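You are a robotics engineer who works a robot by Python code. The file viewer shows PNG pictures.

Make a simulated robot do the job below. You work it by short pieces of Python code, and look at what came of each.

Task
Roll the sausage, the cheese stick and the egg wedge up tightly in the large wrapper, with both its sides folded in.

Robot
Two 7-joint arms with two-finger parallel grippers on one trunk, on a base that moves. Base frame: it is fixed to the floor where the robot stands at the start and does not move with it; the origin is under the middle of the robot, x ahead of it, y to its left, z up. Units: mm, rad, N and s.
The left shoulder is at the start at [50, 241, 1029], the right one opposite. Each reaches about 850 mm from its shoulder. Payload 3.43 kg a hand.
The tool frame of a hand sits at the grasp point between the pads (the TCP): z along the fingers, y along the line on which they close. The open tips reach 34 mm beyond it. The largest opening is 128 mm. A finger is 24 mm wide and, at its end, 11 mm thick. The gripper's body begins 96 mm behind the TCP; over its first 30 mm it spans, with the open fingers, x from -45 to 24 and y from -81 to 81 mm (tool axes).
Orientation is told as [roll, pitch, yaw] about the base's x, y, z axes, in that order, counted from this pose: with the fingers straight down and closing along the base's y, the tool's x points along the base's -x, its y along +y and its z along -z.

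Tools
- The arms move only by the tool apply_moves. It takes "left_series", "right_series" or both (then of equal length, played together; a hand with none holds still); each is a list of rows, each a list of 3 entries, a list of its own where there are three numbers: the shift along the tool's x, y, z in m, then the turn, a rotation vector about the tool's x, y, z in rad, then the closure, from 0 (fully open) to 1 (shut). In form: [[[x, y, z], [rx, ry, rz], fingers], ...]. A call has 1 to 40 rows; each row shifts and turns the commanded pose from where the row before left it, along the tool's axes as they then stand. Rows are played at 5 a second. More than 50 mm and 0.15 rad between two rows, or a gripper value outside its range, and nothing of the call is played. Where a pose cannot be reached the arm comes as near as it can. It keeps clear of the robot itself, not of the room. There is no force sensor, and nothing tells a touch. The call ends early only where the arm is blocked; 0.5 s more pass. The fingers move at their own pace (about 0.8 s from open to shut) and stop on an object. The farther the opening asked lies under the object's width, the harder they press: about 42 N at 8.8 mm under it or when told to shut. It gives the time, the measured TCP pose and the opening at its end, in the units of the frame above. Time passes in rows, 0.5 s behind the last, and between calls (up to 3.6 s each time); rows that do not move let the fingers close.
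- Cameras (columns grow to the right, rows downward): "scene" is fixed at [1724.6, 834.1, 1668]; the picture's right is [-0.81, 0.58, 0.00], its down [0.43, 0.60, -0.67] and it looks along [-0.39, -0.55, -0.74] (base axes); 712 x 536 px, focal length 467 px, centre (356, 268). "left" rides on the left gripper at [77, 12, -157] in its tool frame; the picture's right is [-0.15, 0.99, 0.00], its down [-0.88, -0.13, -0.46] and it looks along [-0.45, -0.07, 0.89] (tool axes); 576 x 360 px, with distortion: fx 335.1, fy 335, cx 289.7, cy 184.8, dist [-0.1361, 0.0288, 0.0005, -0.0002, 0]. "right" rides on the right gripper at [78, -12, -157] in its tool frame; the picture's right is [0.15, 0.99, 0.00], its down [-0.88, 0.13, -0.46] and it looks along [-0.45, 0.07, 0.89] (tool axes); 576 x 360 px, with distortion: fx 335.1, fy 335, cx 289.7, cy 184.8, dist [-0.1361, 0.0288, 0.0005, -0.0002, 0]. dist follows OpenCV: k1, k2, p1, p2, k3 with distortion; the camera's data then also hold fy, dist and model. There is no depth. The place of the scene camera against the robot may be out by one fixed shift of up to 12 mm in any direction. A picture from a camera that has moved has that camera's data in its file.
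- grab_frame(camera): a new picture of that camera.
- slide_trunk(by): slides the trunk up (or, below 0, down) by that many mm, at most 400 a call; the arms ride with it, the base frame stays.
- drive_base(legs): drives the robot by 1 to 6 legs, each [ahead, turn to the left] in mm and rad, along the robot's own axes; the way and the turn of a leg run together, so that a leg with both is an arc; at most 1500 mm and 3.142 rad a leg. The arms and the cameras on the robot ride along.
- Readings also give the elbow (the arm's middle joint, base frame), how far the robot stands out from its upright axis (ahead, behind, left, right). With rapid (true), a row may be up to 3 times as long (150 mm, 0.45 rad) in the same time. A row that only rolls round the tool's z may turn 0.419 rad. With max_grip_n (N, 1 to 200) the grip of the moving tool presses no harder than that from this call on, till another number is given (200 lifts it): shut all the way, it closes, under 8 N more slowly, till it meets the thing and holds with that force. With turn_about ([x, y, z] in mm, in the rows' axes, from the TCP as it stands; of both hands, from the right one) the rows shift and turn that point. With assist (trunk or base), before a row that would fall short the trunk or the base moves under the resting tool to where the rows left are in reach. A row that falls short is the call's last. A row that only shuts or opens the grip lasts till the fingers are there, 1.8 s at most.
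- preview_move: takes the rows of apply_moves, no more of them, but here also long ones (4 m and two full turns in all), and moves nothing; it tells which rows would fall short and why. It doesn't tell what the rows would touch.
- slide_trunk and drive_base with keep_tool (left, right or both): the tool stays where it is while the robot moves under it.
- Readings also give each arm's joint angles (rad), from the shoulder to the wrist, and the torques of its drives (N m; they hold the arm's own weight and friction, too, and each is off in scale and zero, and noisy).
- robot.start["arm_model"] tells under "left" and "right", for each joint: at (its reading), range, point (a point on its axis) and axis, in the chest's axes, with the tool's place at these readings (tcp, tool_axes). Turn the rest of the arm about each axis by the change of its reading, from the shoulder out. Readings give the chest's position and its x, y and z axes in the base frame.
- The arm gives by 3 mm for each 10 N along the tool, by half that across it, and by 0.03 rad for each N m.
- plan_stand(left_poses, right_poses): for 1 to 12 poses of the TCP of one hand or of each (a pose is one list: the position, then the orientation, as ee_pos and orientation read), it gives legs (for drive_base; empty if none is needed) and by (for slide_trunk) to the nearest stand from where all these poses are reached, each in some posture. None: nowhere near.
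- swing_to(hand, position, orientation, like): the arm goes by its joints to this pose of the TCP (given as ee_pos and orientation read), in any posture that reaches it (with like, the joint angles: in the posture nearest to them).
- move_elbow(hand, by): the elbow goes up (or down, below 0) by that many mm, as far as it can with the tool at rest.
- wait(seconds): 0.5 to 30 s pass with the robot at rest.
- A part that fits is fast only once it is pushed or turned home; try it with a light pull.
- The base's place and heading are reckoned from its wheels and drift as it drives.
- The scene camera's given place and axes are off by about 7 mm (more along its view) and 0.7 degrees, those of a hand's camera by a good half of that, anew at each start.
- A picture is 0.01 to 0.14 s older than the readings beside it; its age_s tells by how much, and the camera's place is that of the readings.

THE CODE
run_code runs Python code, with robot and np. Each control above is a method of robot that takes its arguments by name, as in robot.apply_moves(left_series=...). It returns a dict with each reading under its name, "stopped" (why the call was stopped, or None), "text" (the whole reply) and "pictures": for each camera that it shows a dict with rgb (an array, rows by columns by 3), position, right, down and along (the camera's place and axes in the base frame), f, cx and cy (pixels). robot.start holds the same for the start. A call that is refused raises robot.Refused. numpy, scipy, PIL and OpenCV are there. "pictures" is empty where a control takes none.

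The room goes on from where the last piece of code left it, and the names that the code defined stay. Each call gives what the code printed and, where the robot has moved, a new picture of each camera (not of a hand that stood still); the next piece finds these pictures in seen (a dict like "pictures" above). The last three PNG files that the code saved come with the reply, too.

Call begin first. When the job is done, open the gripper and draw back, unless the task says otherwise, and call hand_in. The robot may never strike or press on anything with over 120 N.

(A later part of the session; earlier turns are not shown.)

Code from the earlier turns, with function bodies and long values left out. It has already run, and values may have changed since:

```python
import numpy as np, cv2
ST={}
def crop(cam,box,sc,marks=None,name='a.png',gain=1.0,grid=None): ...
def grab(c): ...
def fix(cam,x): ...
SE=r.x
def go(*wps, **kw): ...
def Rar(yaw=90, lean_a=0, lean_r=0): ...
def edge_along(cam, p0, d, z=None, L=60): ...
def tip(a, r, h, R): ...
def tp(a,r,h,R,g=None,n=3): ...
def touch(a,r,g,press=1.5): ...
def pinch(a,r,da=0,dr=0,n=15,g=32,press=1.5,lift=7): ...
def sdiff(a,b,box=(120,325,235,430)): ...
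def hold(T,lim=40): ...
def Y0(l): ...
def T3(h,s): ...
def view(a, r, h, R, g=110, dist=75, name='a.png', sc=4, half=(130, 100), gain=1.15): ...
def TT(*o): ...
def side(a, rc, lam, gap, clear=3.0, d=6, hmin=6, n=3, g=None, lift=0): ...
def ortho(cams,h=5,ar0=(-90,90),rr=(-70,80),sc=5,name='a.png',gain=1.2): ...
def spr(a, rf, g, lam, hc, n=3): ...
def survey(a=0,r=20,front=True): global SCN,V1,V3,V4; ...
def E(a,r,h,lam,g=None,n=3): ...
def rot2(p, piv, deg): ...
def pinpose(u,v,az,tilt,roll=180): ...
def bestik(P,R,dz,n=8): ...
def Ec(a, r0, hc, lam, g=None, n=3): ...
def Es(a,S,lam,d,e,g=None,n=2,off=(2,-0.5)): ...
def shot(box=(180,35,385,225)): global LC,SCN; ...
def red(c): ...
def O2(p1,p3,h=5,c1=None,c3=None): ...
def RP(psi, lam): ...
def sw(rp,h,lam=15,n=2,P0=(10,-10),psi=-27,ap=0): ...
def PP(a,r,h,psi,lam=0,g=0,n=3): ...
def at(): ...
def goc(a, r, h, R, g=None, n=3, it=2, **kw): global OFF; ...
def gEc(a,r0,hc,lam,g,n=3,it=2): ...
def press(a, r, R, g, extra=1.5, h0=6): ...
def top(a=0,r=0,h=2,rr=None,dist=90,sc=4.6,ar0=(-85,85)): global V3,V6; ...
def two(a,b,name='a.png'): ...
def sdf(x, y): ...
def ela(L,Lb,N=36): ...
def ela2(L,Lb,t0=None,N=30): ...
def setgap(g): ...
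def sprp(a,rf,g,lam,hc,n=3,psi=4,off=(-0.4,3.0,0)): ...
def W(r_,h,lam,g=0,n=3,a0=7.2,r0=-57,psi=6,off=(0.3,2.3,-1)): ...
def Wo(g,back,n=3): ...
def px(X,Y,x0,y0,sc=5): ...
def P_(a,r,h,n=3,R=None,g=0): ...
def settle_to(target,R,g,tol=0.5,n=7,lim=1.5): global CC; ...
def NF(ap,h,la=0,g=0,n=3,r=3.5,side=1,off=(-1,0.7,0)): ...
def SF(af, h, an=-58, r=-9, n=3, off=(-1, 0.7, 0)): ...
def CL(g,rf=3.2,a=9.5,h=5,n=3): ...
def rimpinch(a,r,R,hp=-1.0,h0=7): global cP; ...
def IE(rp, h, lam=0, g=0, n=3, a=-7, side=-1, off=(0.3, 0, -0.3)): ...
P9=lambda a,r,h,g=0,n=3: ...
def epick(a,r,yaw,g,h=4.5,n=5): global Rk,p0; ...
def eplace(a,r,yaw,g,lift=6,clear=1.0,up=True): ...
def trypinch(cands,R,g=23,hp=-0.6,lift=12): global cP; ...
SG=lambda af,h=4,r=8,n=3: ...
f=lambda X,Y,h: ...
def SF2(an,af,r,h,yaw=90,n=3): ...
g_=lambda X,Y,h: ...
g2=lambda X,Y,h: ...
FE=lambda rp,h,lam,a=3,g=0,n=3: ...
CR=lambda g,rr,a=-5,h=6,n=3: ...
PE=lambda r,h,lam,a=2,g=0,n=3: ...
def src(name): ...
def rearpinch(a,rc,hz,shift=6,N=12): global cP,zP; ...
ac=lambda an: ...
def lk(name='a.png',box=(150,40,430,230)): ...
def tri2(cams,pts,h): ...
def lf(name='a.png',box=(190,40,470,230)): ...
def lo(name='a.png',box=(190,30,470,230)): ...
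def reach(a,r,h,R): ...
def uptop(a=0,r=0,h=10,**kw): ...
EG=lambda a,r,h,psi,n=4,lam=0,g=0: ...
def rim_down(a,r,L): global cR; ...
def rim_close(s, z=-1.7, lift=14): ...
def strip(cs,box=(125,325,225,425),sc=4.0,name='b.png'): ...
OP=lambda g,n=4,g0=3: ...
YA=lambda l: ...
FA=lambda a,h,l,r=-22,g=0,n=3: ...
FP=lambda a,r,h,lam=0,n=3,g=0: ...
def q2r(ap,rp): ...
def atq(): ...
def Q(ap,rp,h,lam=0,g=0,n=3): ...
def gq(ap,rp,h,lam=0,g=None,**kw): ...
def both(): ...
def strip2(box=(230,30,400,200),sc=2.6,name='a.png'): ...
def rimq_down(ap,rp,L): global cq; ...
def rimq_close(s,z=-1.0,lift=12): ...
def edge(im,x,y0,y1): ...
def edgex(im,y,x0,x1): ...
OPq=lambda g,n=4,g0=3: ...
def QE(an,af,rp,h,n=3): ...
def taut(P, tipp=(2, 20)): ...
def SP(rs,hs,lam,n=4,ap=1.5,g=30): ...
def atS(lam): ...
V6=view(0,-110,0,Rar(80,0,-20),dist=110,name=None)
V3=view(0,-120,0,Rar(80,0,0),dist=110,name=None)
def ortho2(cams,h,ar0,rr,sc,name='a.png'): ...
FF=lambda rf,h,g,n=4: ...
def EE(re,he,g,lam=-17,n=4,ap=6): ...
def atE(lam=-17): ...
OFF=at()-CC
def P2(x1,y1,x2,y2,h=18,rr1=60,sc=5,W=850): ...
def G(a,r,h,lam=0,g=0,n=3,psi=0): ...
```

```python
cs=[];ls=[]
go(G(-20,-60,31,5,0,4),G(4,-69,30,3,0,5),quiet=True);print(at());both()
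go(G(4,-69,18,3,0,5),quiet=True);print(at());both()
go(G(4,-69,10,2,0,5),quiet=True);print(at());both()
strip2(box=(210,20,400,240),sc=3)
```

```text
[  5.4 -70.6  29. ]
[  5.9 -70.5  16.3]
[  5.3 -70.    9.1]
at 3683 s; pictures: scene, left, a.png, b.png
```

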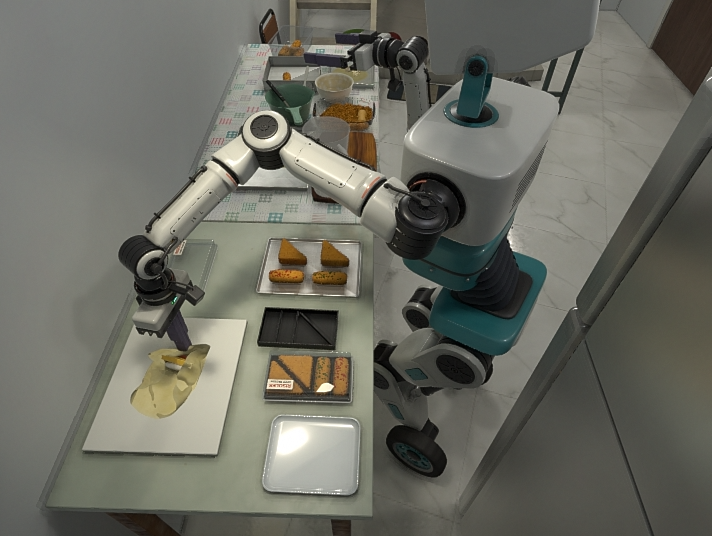

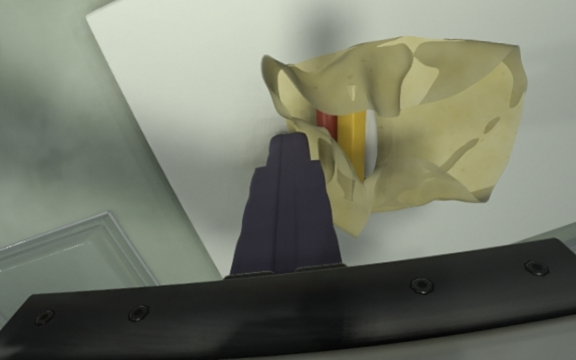

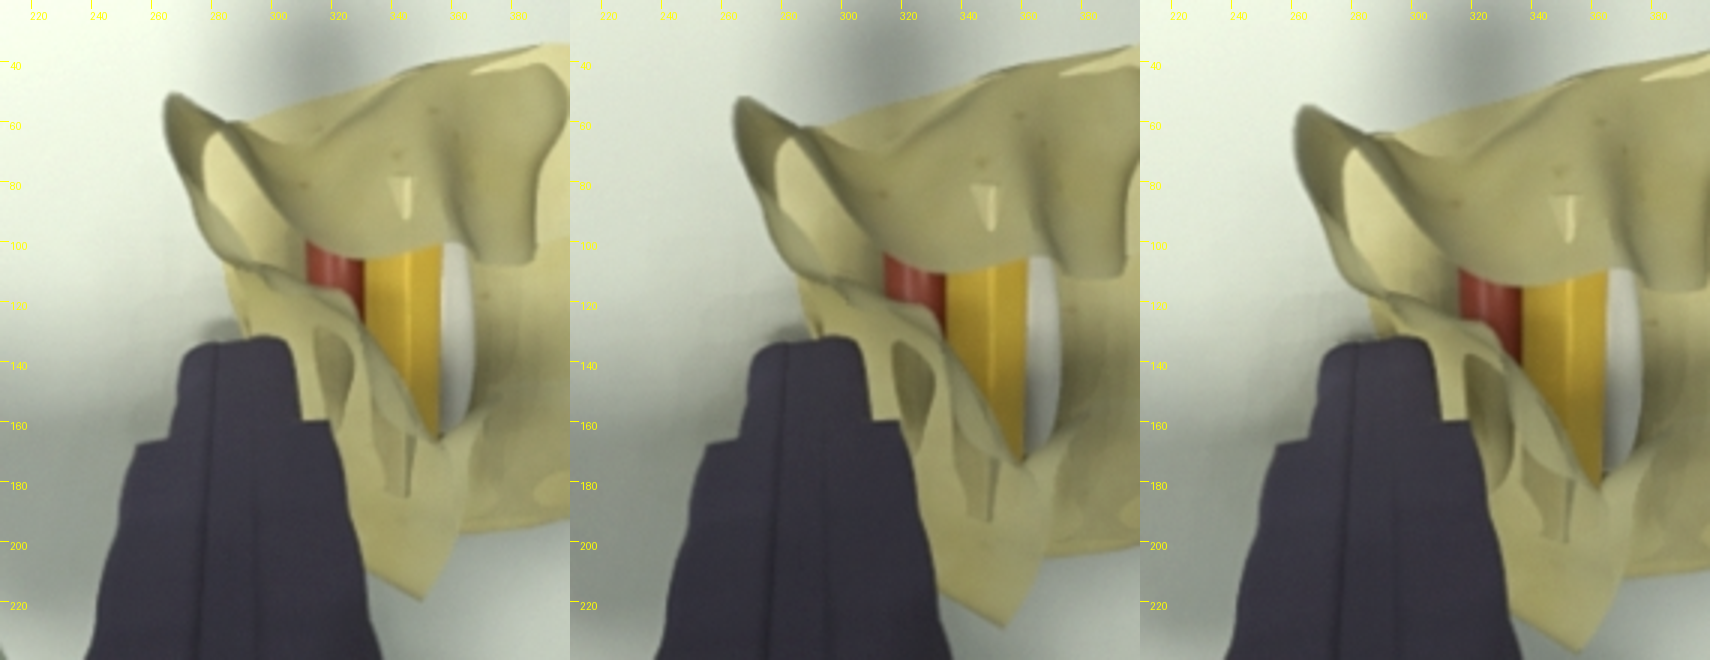

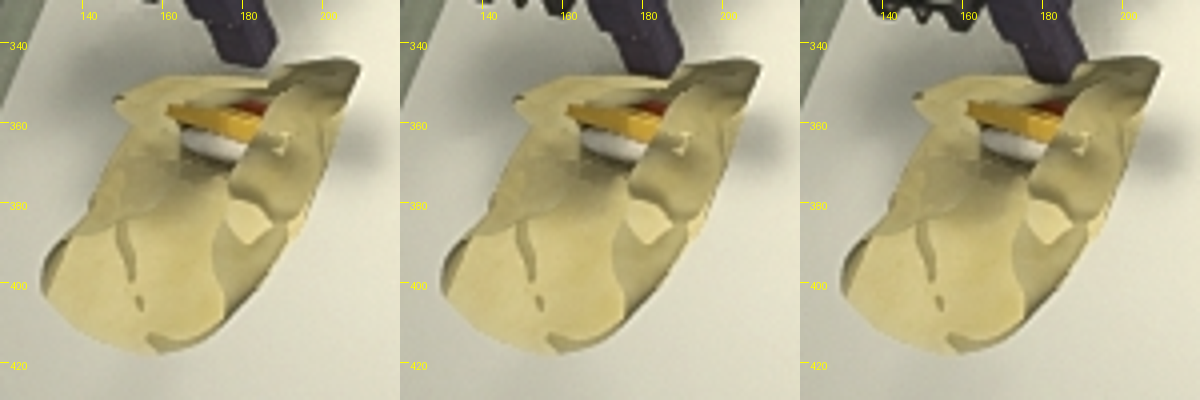

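```python
cs=[];ls=[]
go(G(4,-68,5,2,0,4),quiet=True);print(at());both()
go(G(4,-68,2,2,0,4),G(4,-68,2,2,0,2),quiet=True);print(at());both()
go(G(4,-69,30,2,0,5),quiet=True);print(at());both()
strip2(box=(210,20,400,240),sc=3)
```

```text
[  5.6 -69.5   5.3]
[  4.8 -67.9   2.2]
[  5.7 -69.5  29.6]
at 3687 s; pictures: scene, left, a.png, b.png
```

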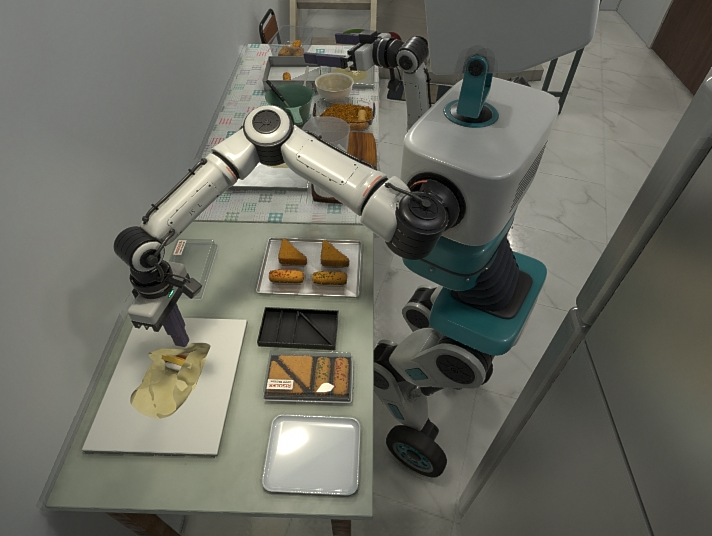

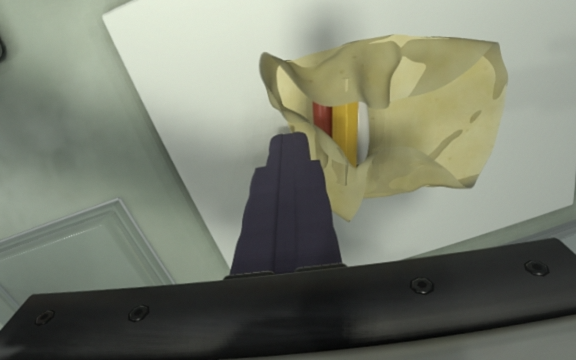

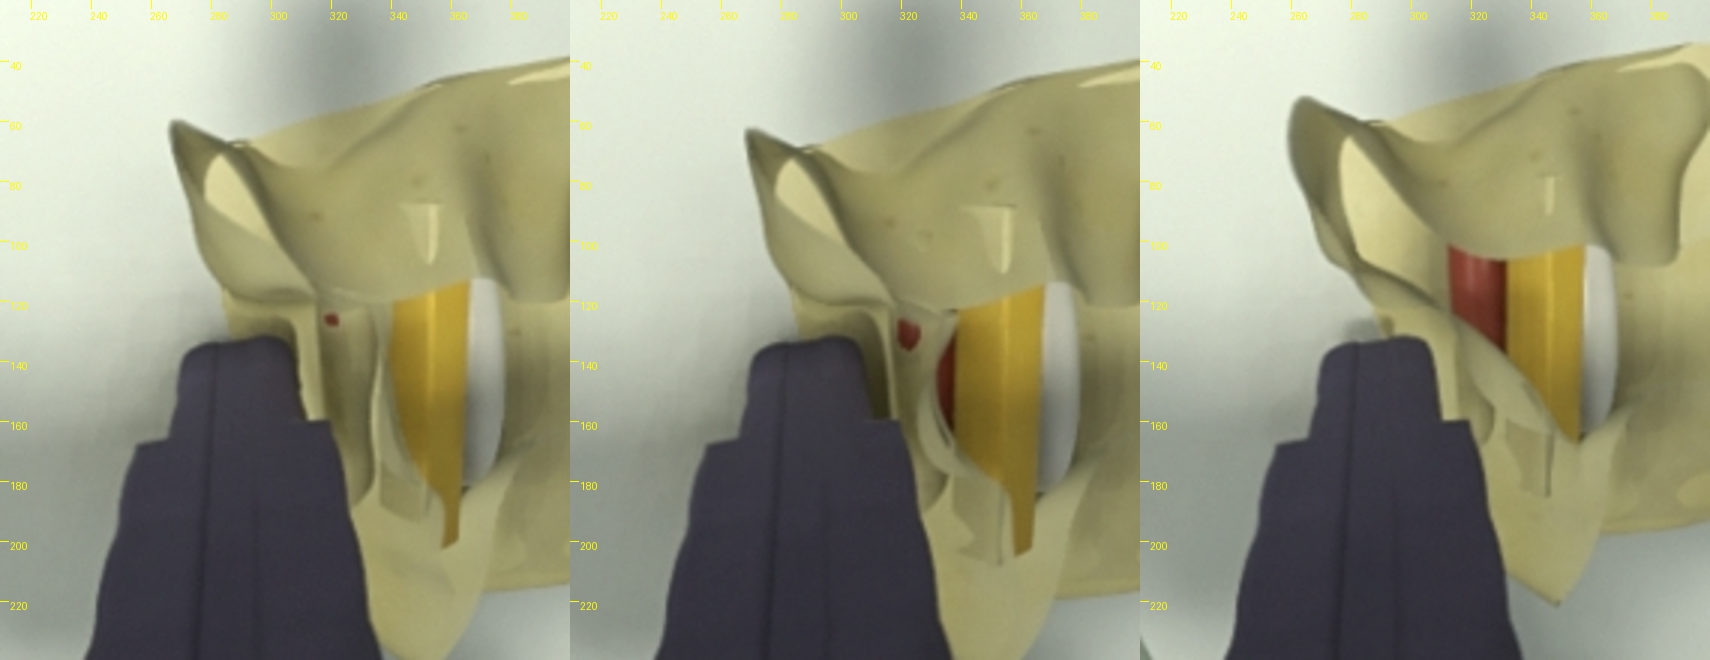

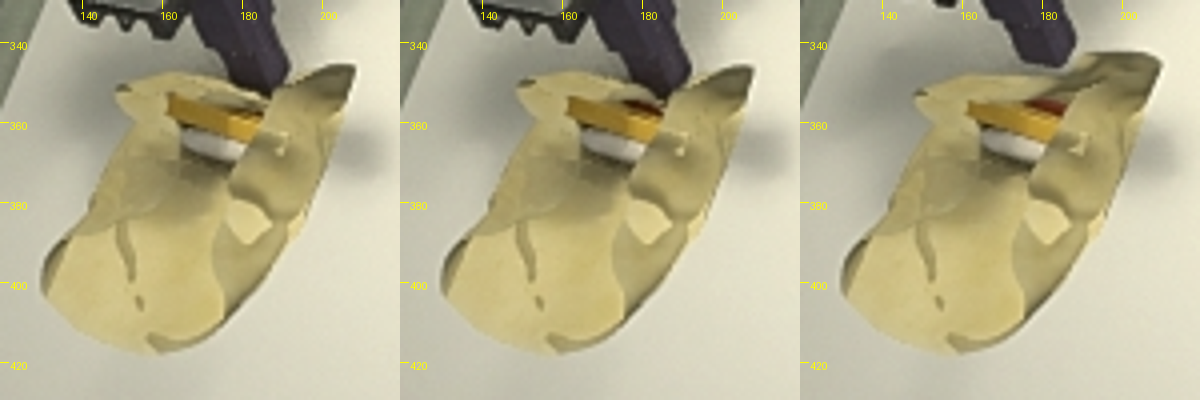

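```python
cs=[];ls=[]
go(G(4,-80,48,2,0,3),G(-36,-100,48,5,0,4),G(-36,-100,20,5,0,4),quiet=True)
go(G(-36,-76,22,5,0,5),quiet=True);print(at());both()
go(G(-36,-62,25,3,0,5),quiet=True);print(at());both()
go(G(-36,-65,14,2,0,5),quiet=True);print(at());both()
go(G(-36,-67,7,0,0,5),quiet=True);print(at());both()
strip2(box=(230,60,400,260),sc=2.6)
```

```text
[-34.9 -76.6  22.2]
[-35.  -63.4  25.6]
[-35.1 -65.2  14.1]
[-34.3 -67.6   5.9]
at 3695 s; pictures: scene, left, a.png, b.png
```

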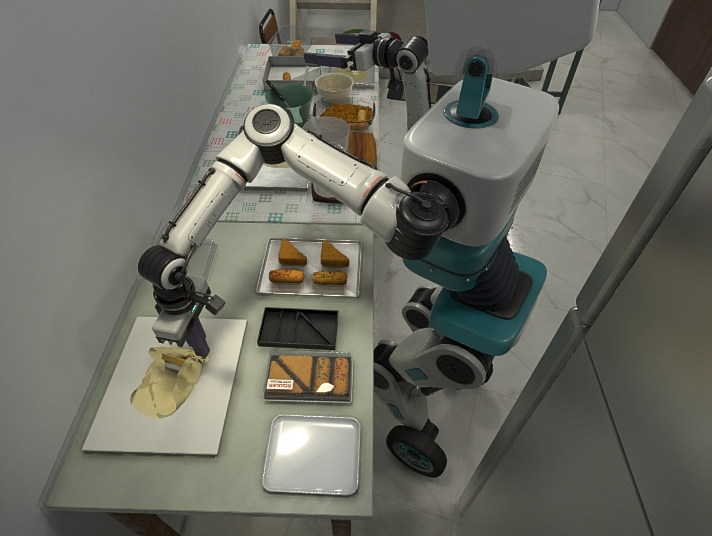

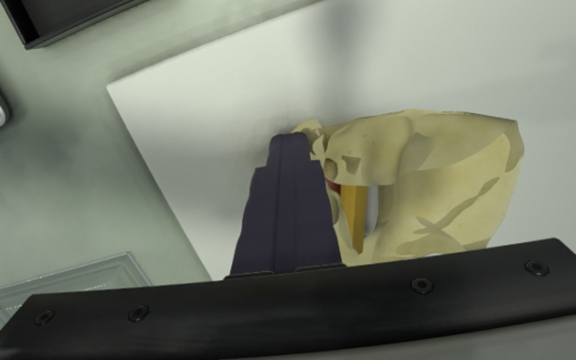

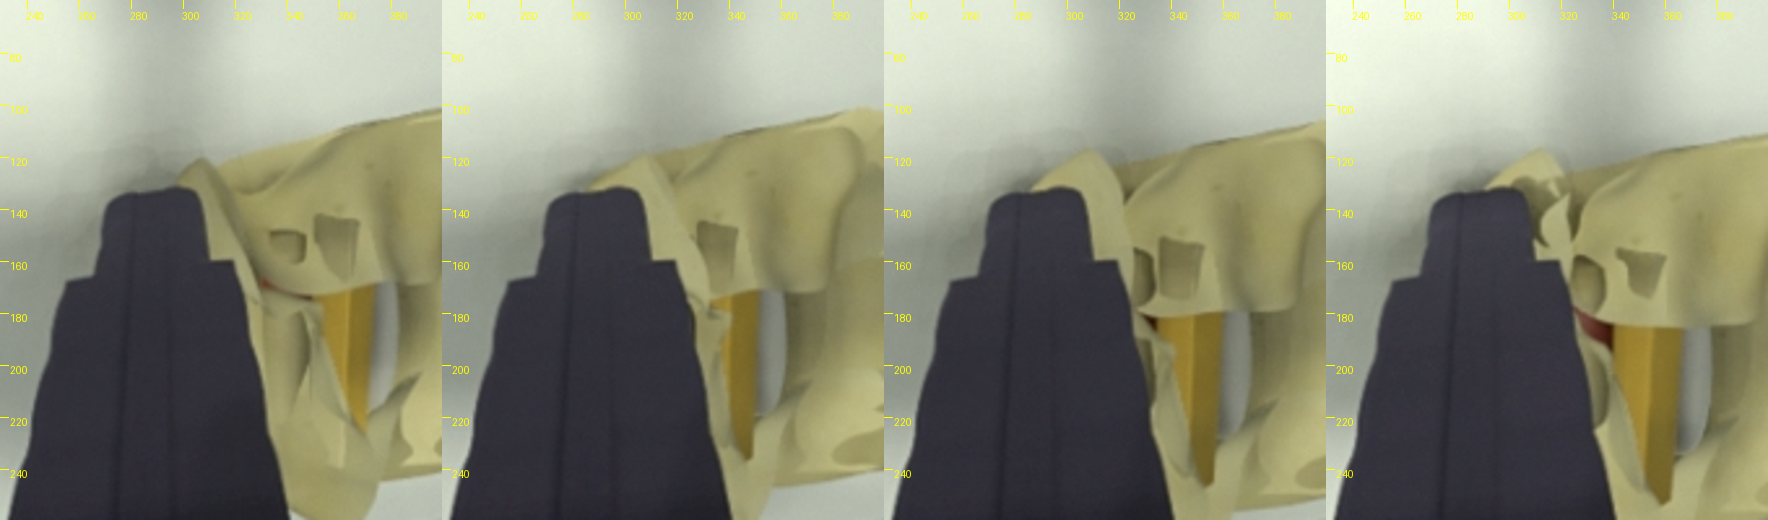

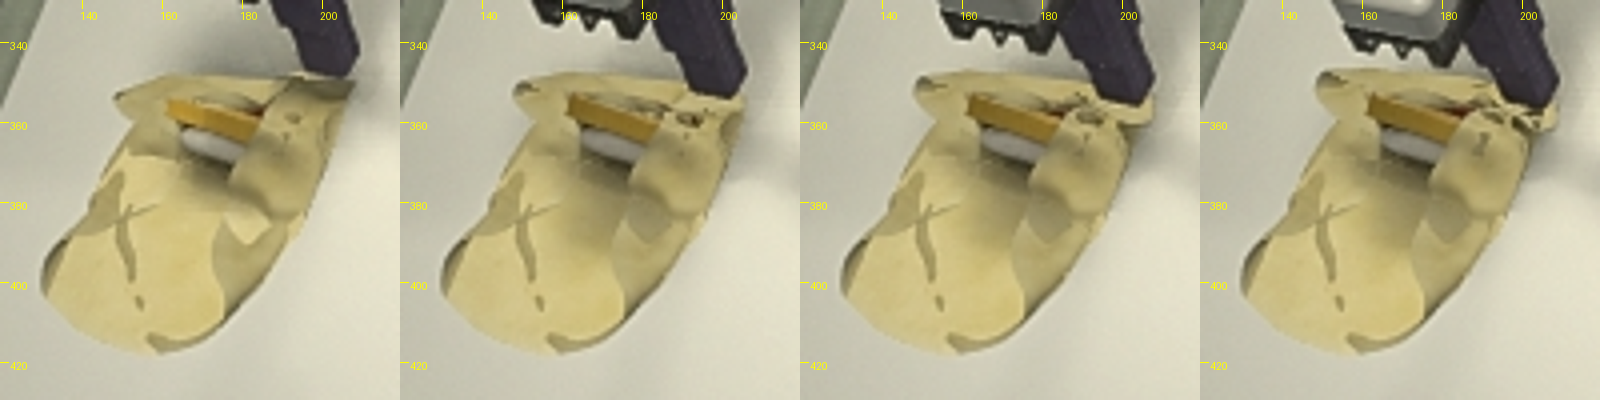

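```python
cs=[];ls=[]
go(G(-36,-67,3,0,0,3),G(-36,-67,3,0,0,8),quiet=True);print(at());both()
go(G(-36,-67,16,0,0,3),G(-16,-68,16,0,0,3),G(-16,-68,6,0,0,3),G(-16,-68,2.5,0,0,2),G(-16,-68,2.5,0,0,6),quiet=True);print(at());both()
go(G(-16,-70,45,0,0,5),quiet=True);print(at());both()
strip2(box=(230,60,400,260),sc=2.6,name='c.png')
uptop(5,-30,h=15,rr=(-90,40),sc=5)
```

```text
[-35.3 -66.4   3.4]
[-14.7 -67.3   2.2]
[-14.9 -71.1  44.5]
at 3708 s; pictures: scene, left, c.png, b.png, a.png
```

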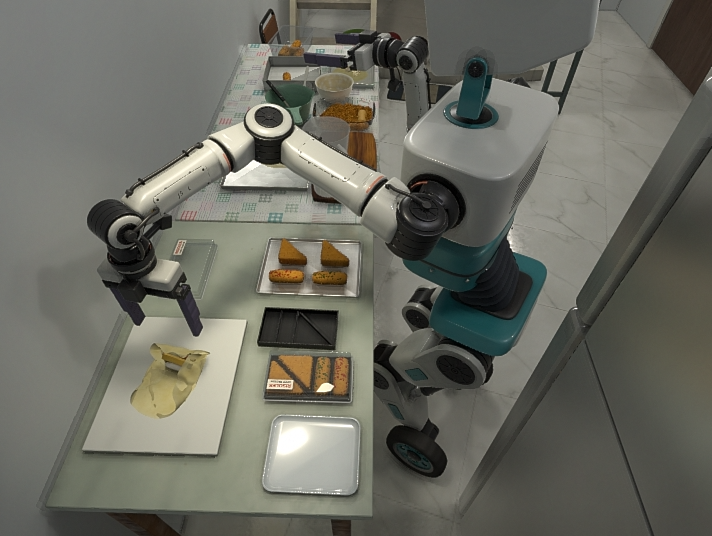

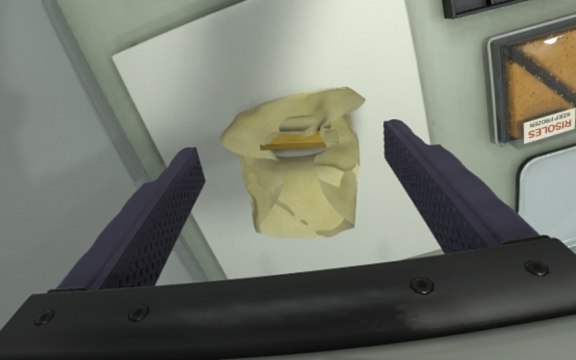

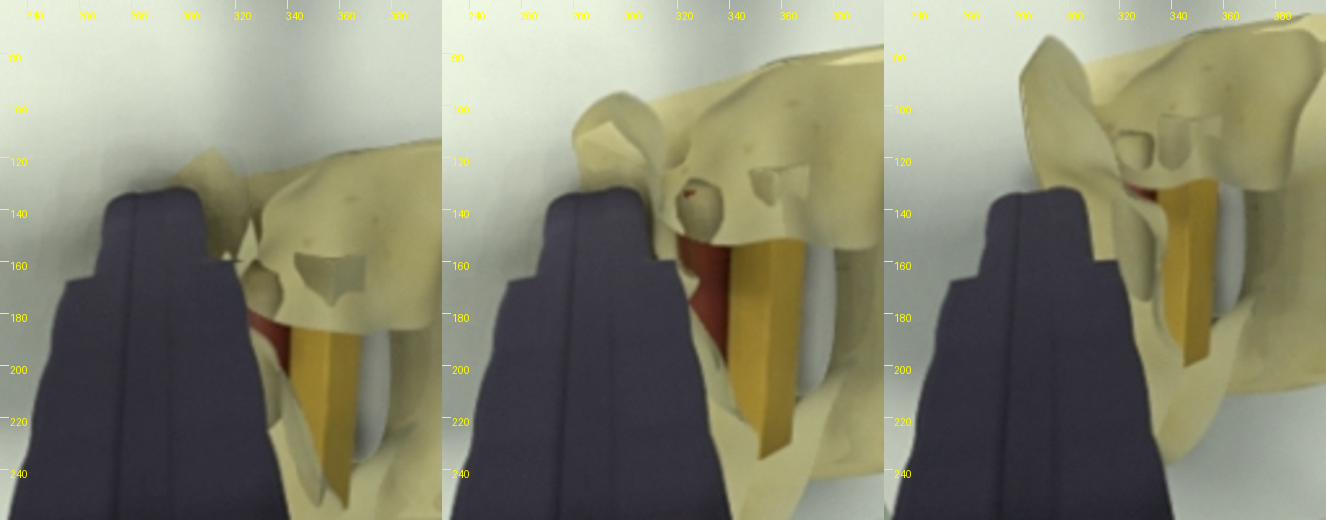

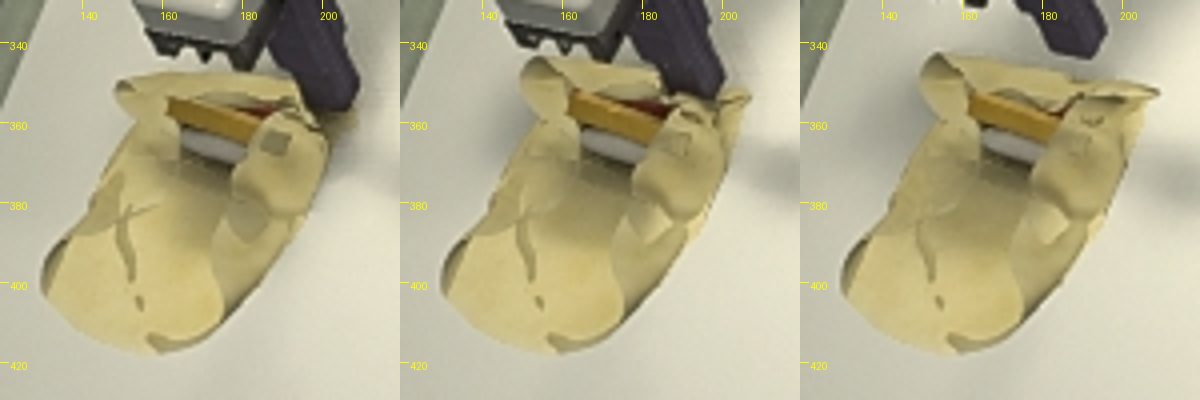

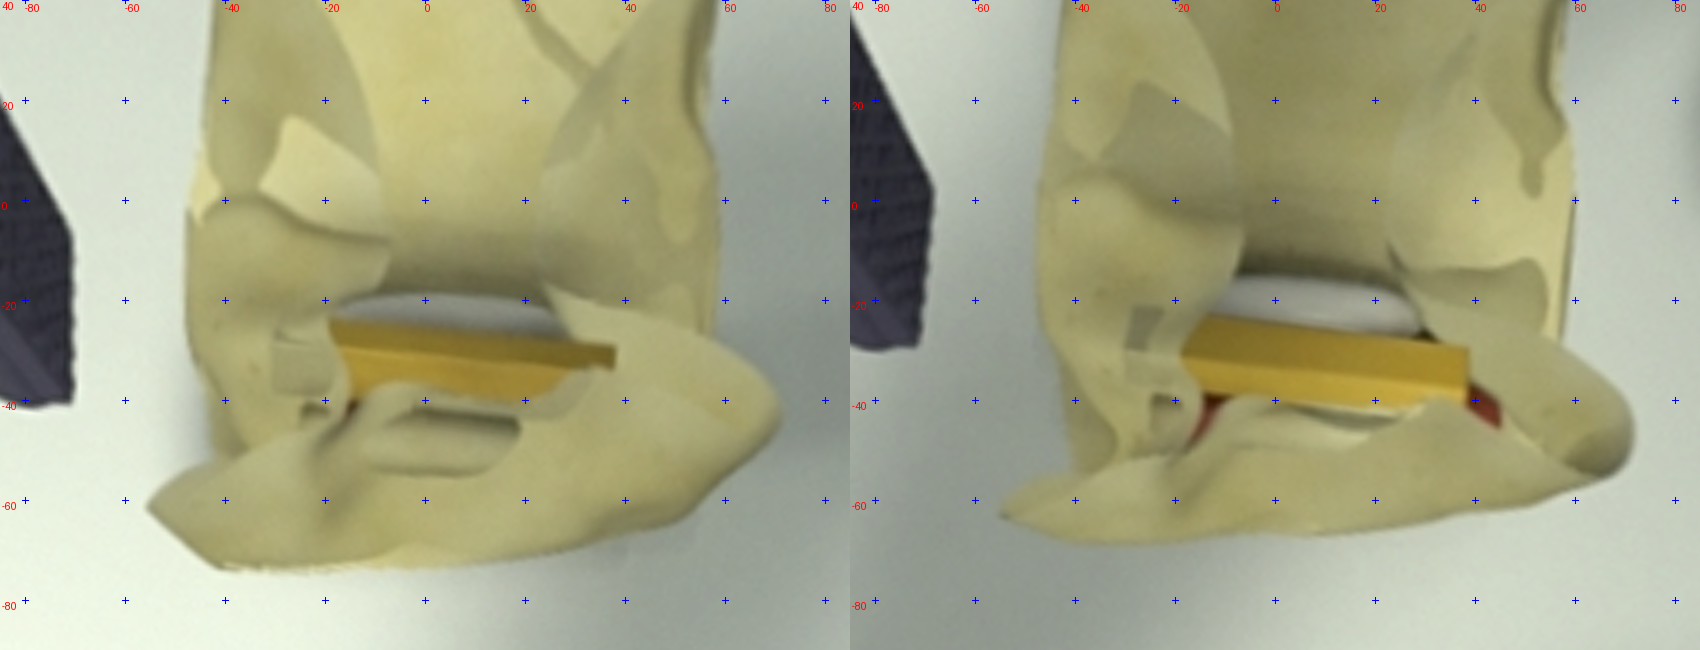

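```python
W1=view(45,-40,15,Rar(90,0,-30),dist=45,name='a.png',sc=4,half=(110,90))
W2=view(45,-40,15,Rar(90,0,10),dist=45,name='b.png',sc=4,half=(110,90))
SCN=fix(grab('scene'),SE);crop(SCN,(135,330,220,410),9,name='c.png',gain=1.15,grid=20)
print(ST['left_elbow'])
```

```text
[1405.1, 125.6, 1139.0]
at 3711 s; pictures: scene, left, a.png, b.png, c.png
```

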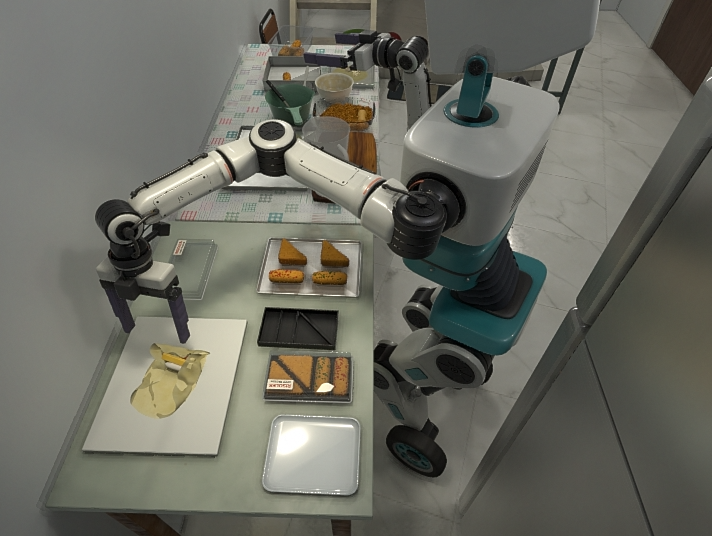

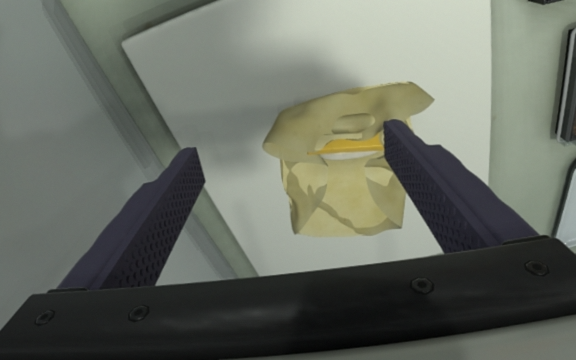

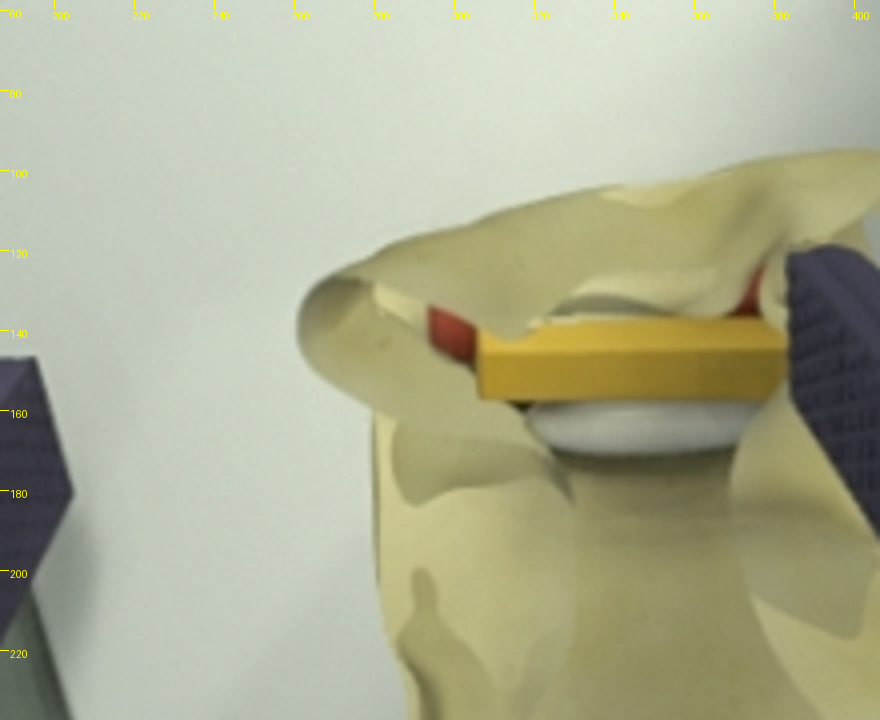

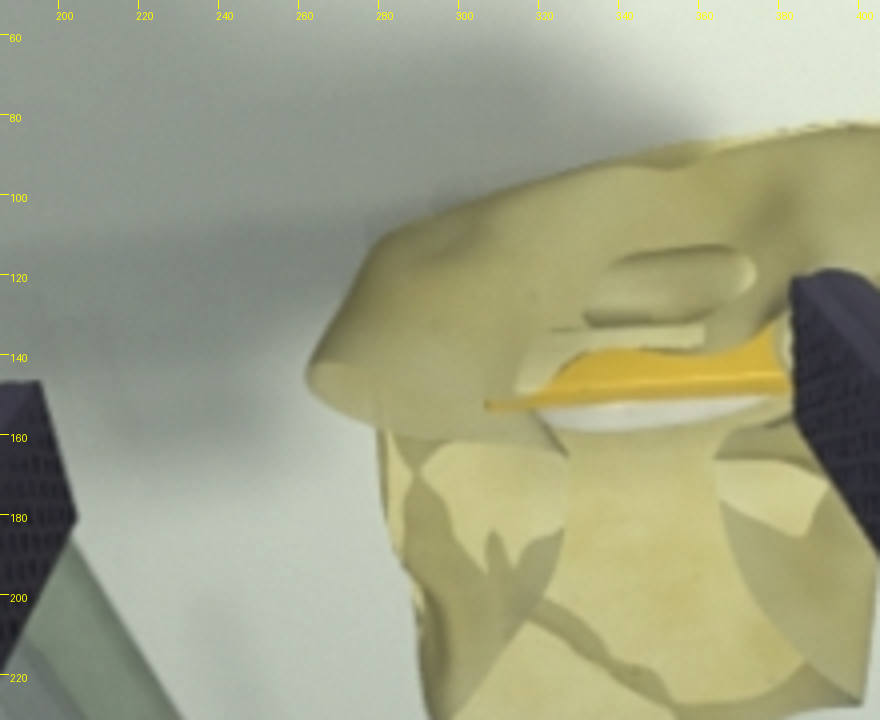

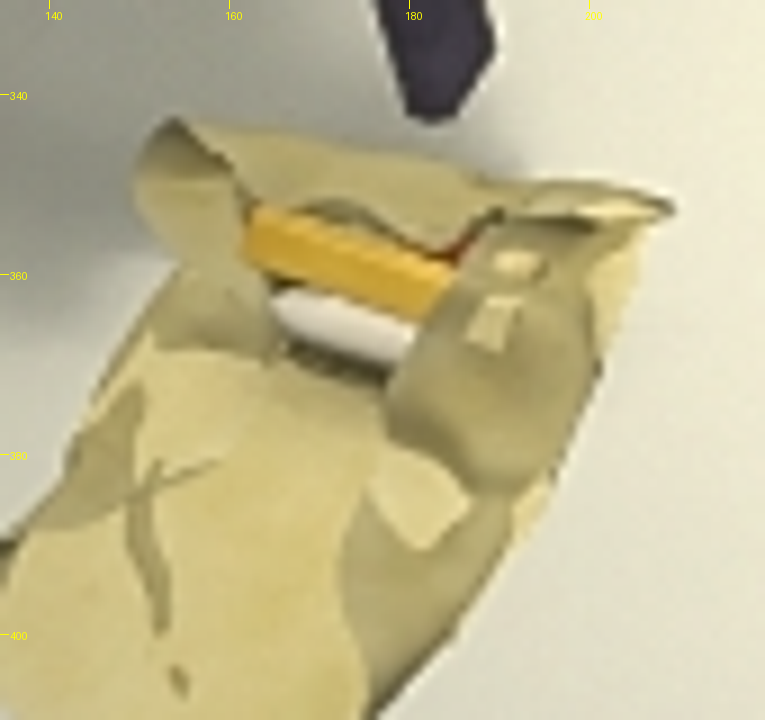

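```python
go(tp(62,0,80,Rar(90,0,0),20,4),quiet=True,max_grip_n=200)
go(tp(62,0,55,RP(0,-5),0,5),quiet=True,astep=0.14)
print(ST['left_elbow'])
goc(62,0,15,RP(0,-5),0,n=4,it=2)
cs=[];ls=[];both()
go(G(62,-22,15,-5,0,5),quiet=True);print(at());both()
go(G(62,-40,19,-5,0,5),quiet=True);print(at());both()
go(G(61,-56,20,-5,0,5),quiet=True);print(at());both()
strip2(box=(200,0,370,200),sc=2.6)
```

```text
[1519.2, 200.9, 1164.8]
at [62.6 -0.6 14.9] off [1.7 1.9 4. ] gap 0.0
[ 62.3 -22.3  13.8]
[ 62.3 -39.   19.6]
[ 61.6 -55.7  19.3]
at 3721 s; pictures: scene, left, a.png, b.png
```

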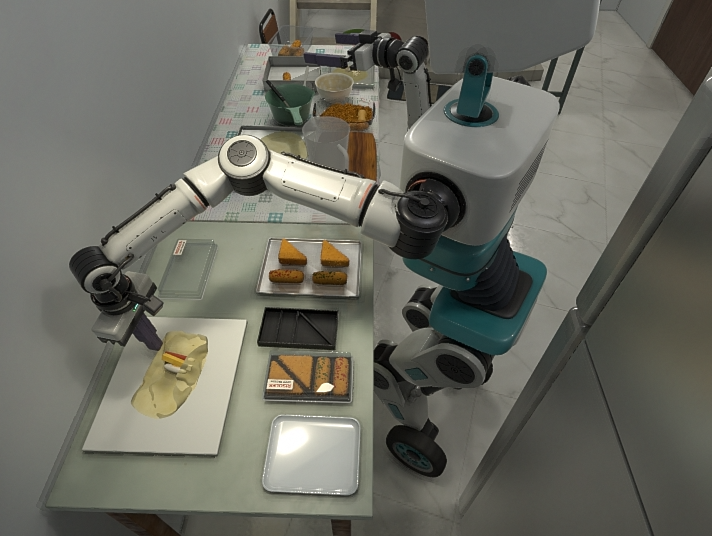

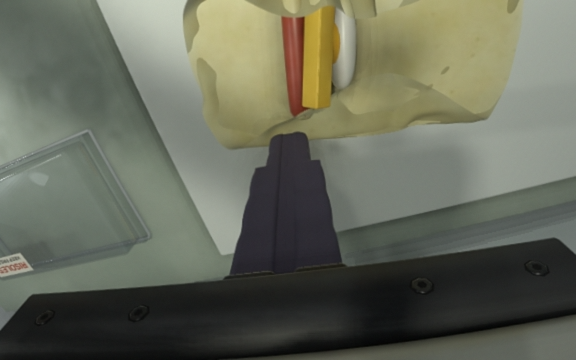

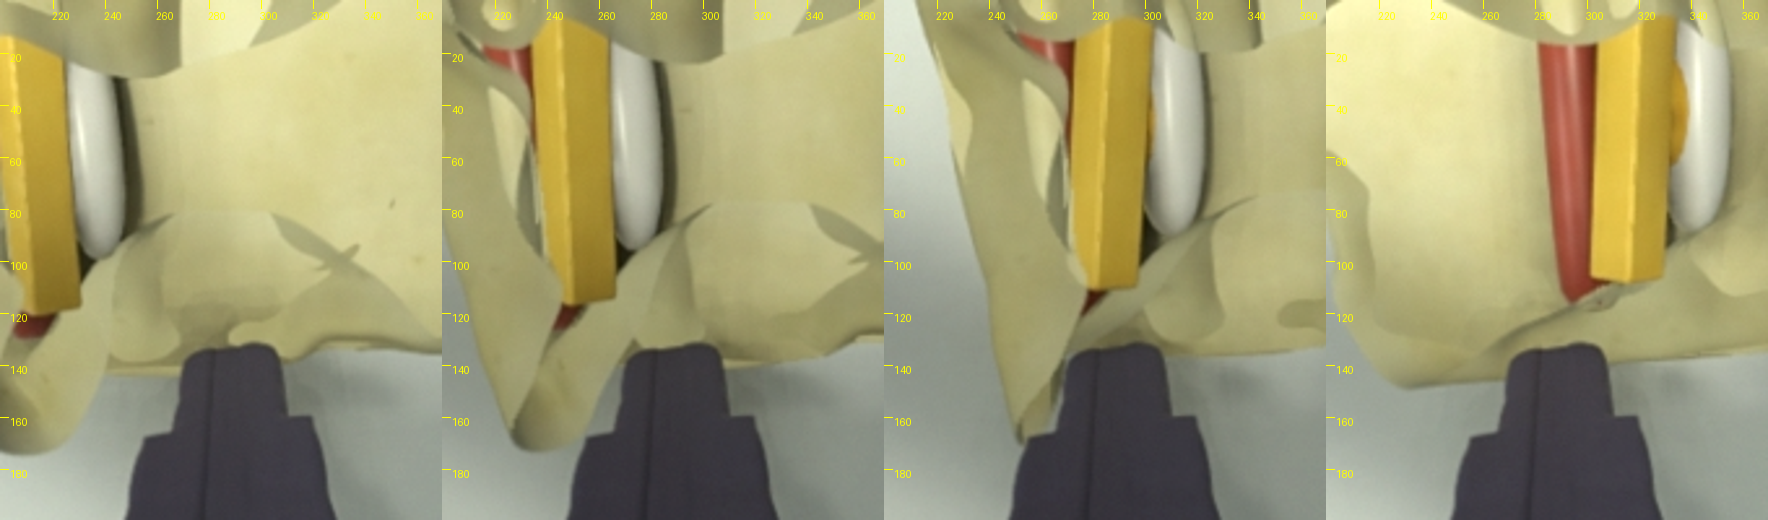

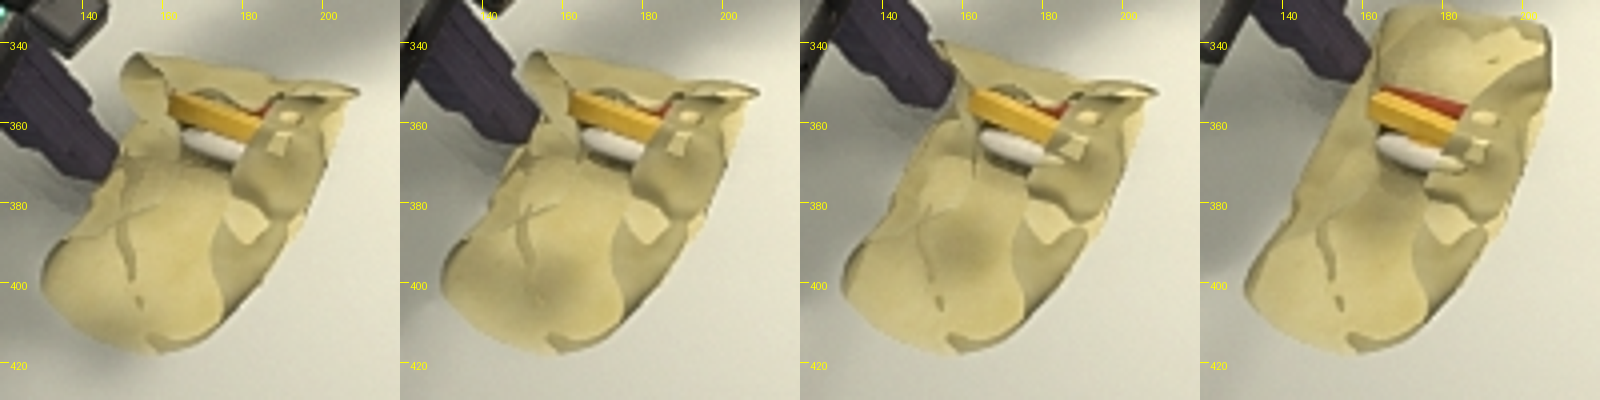

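```python
go(G(62,-56,60,-5,0,4),quiet=True)
uptop(5,-25,h=10,rr=(-125,45),sc=5)
```

```text
at 3729 s; pictures: scene, left, a.png
```

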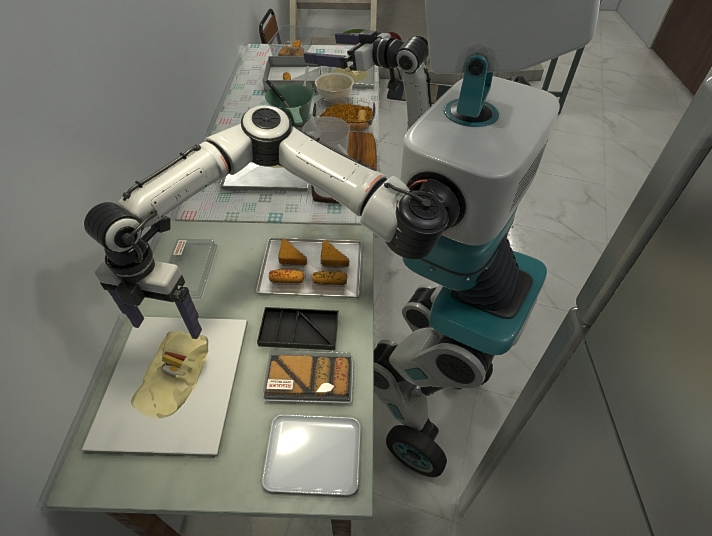

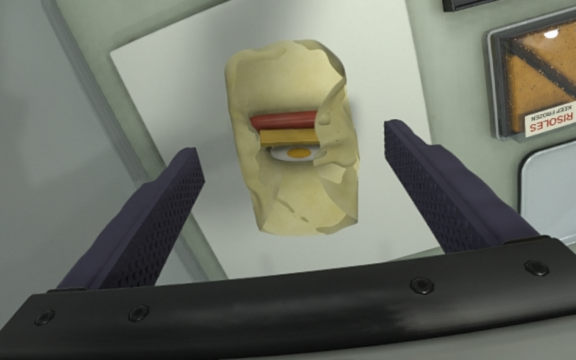

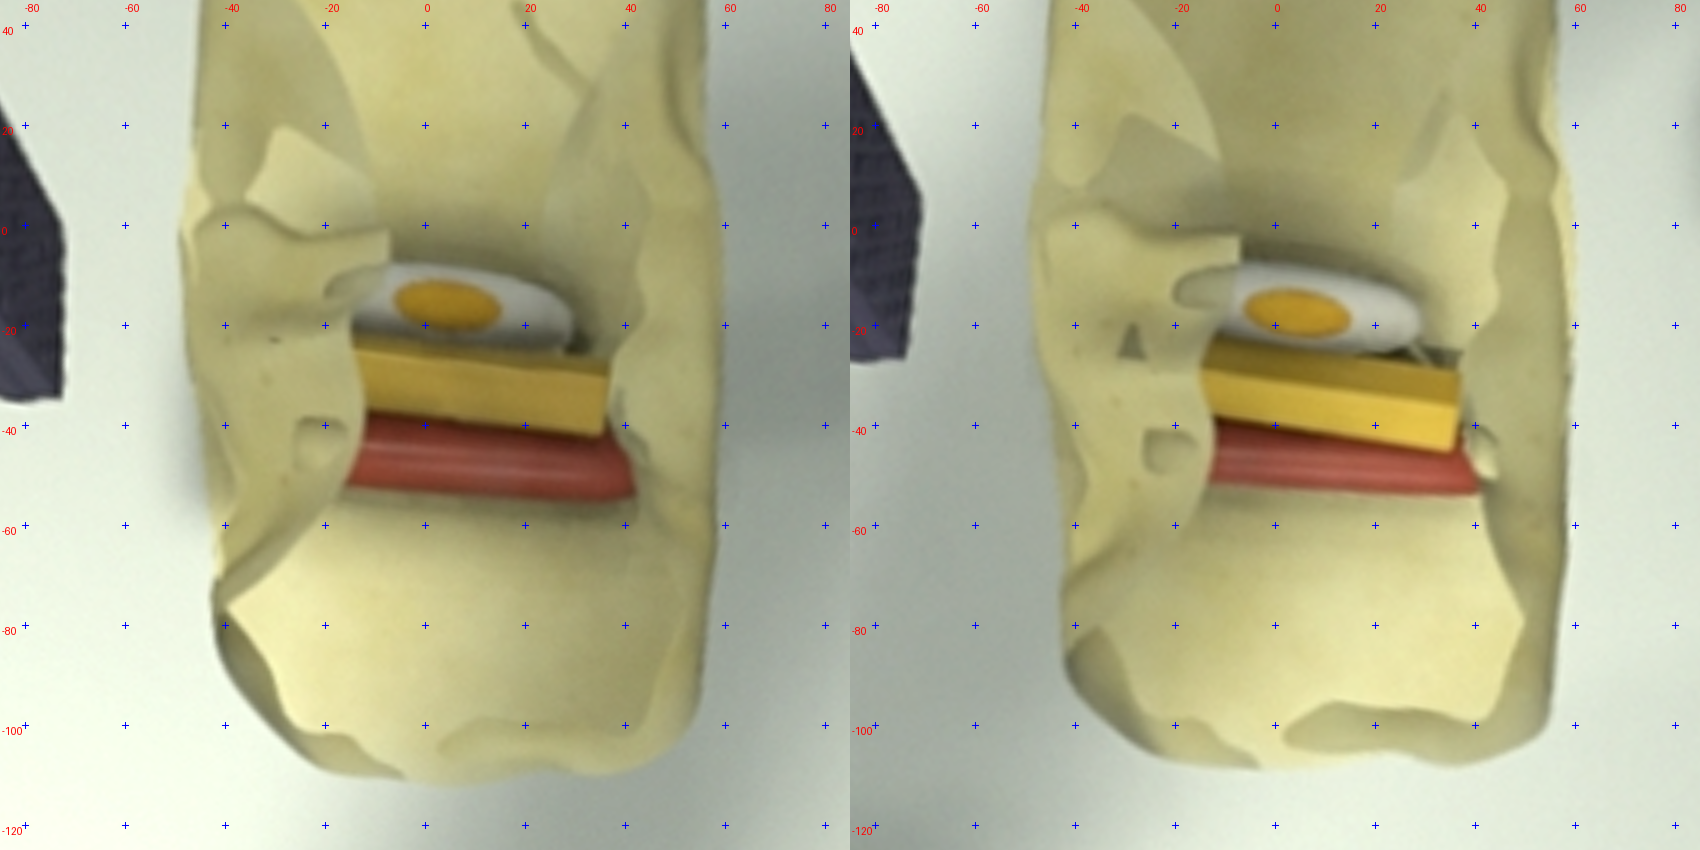

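```python
ortho([V3,V6],h=13,ar0=(-35,65),rr=(-65,10),sc=9)
W1=view(30,-33,12,Rar(90,0,-35),dist=35,name='b.png',sc=4.5,half=(130,80))
```

```text
at 3730 s; pictures: scene, left, a.png, b.png
```

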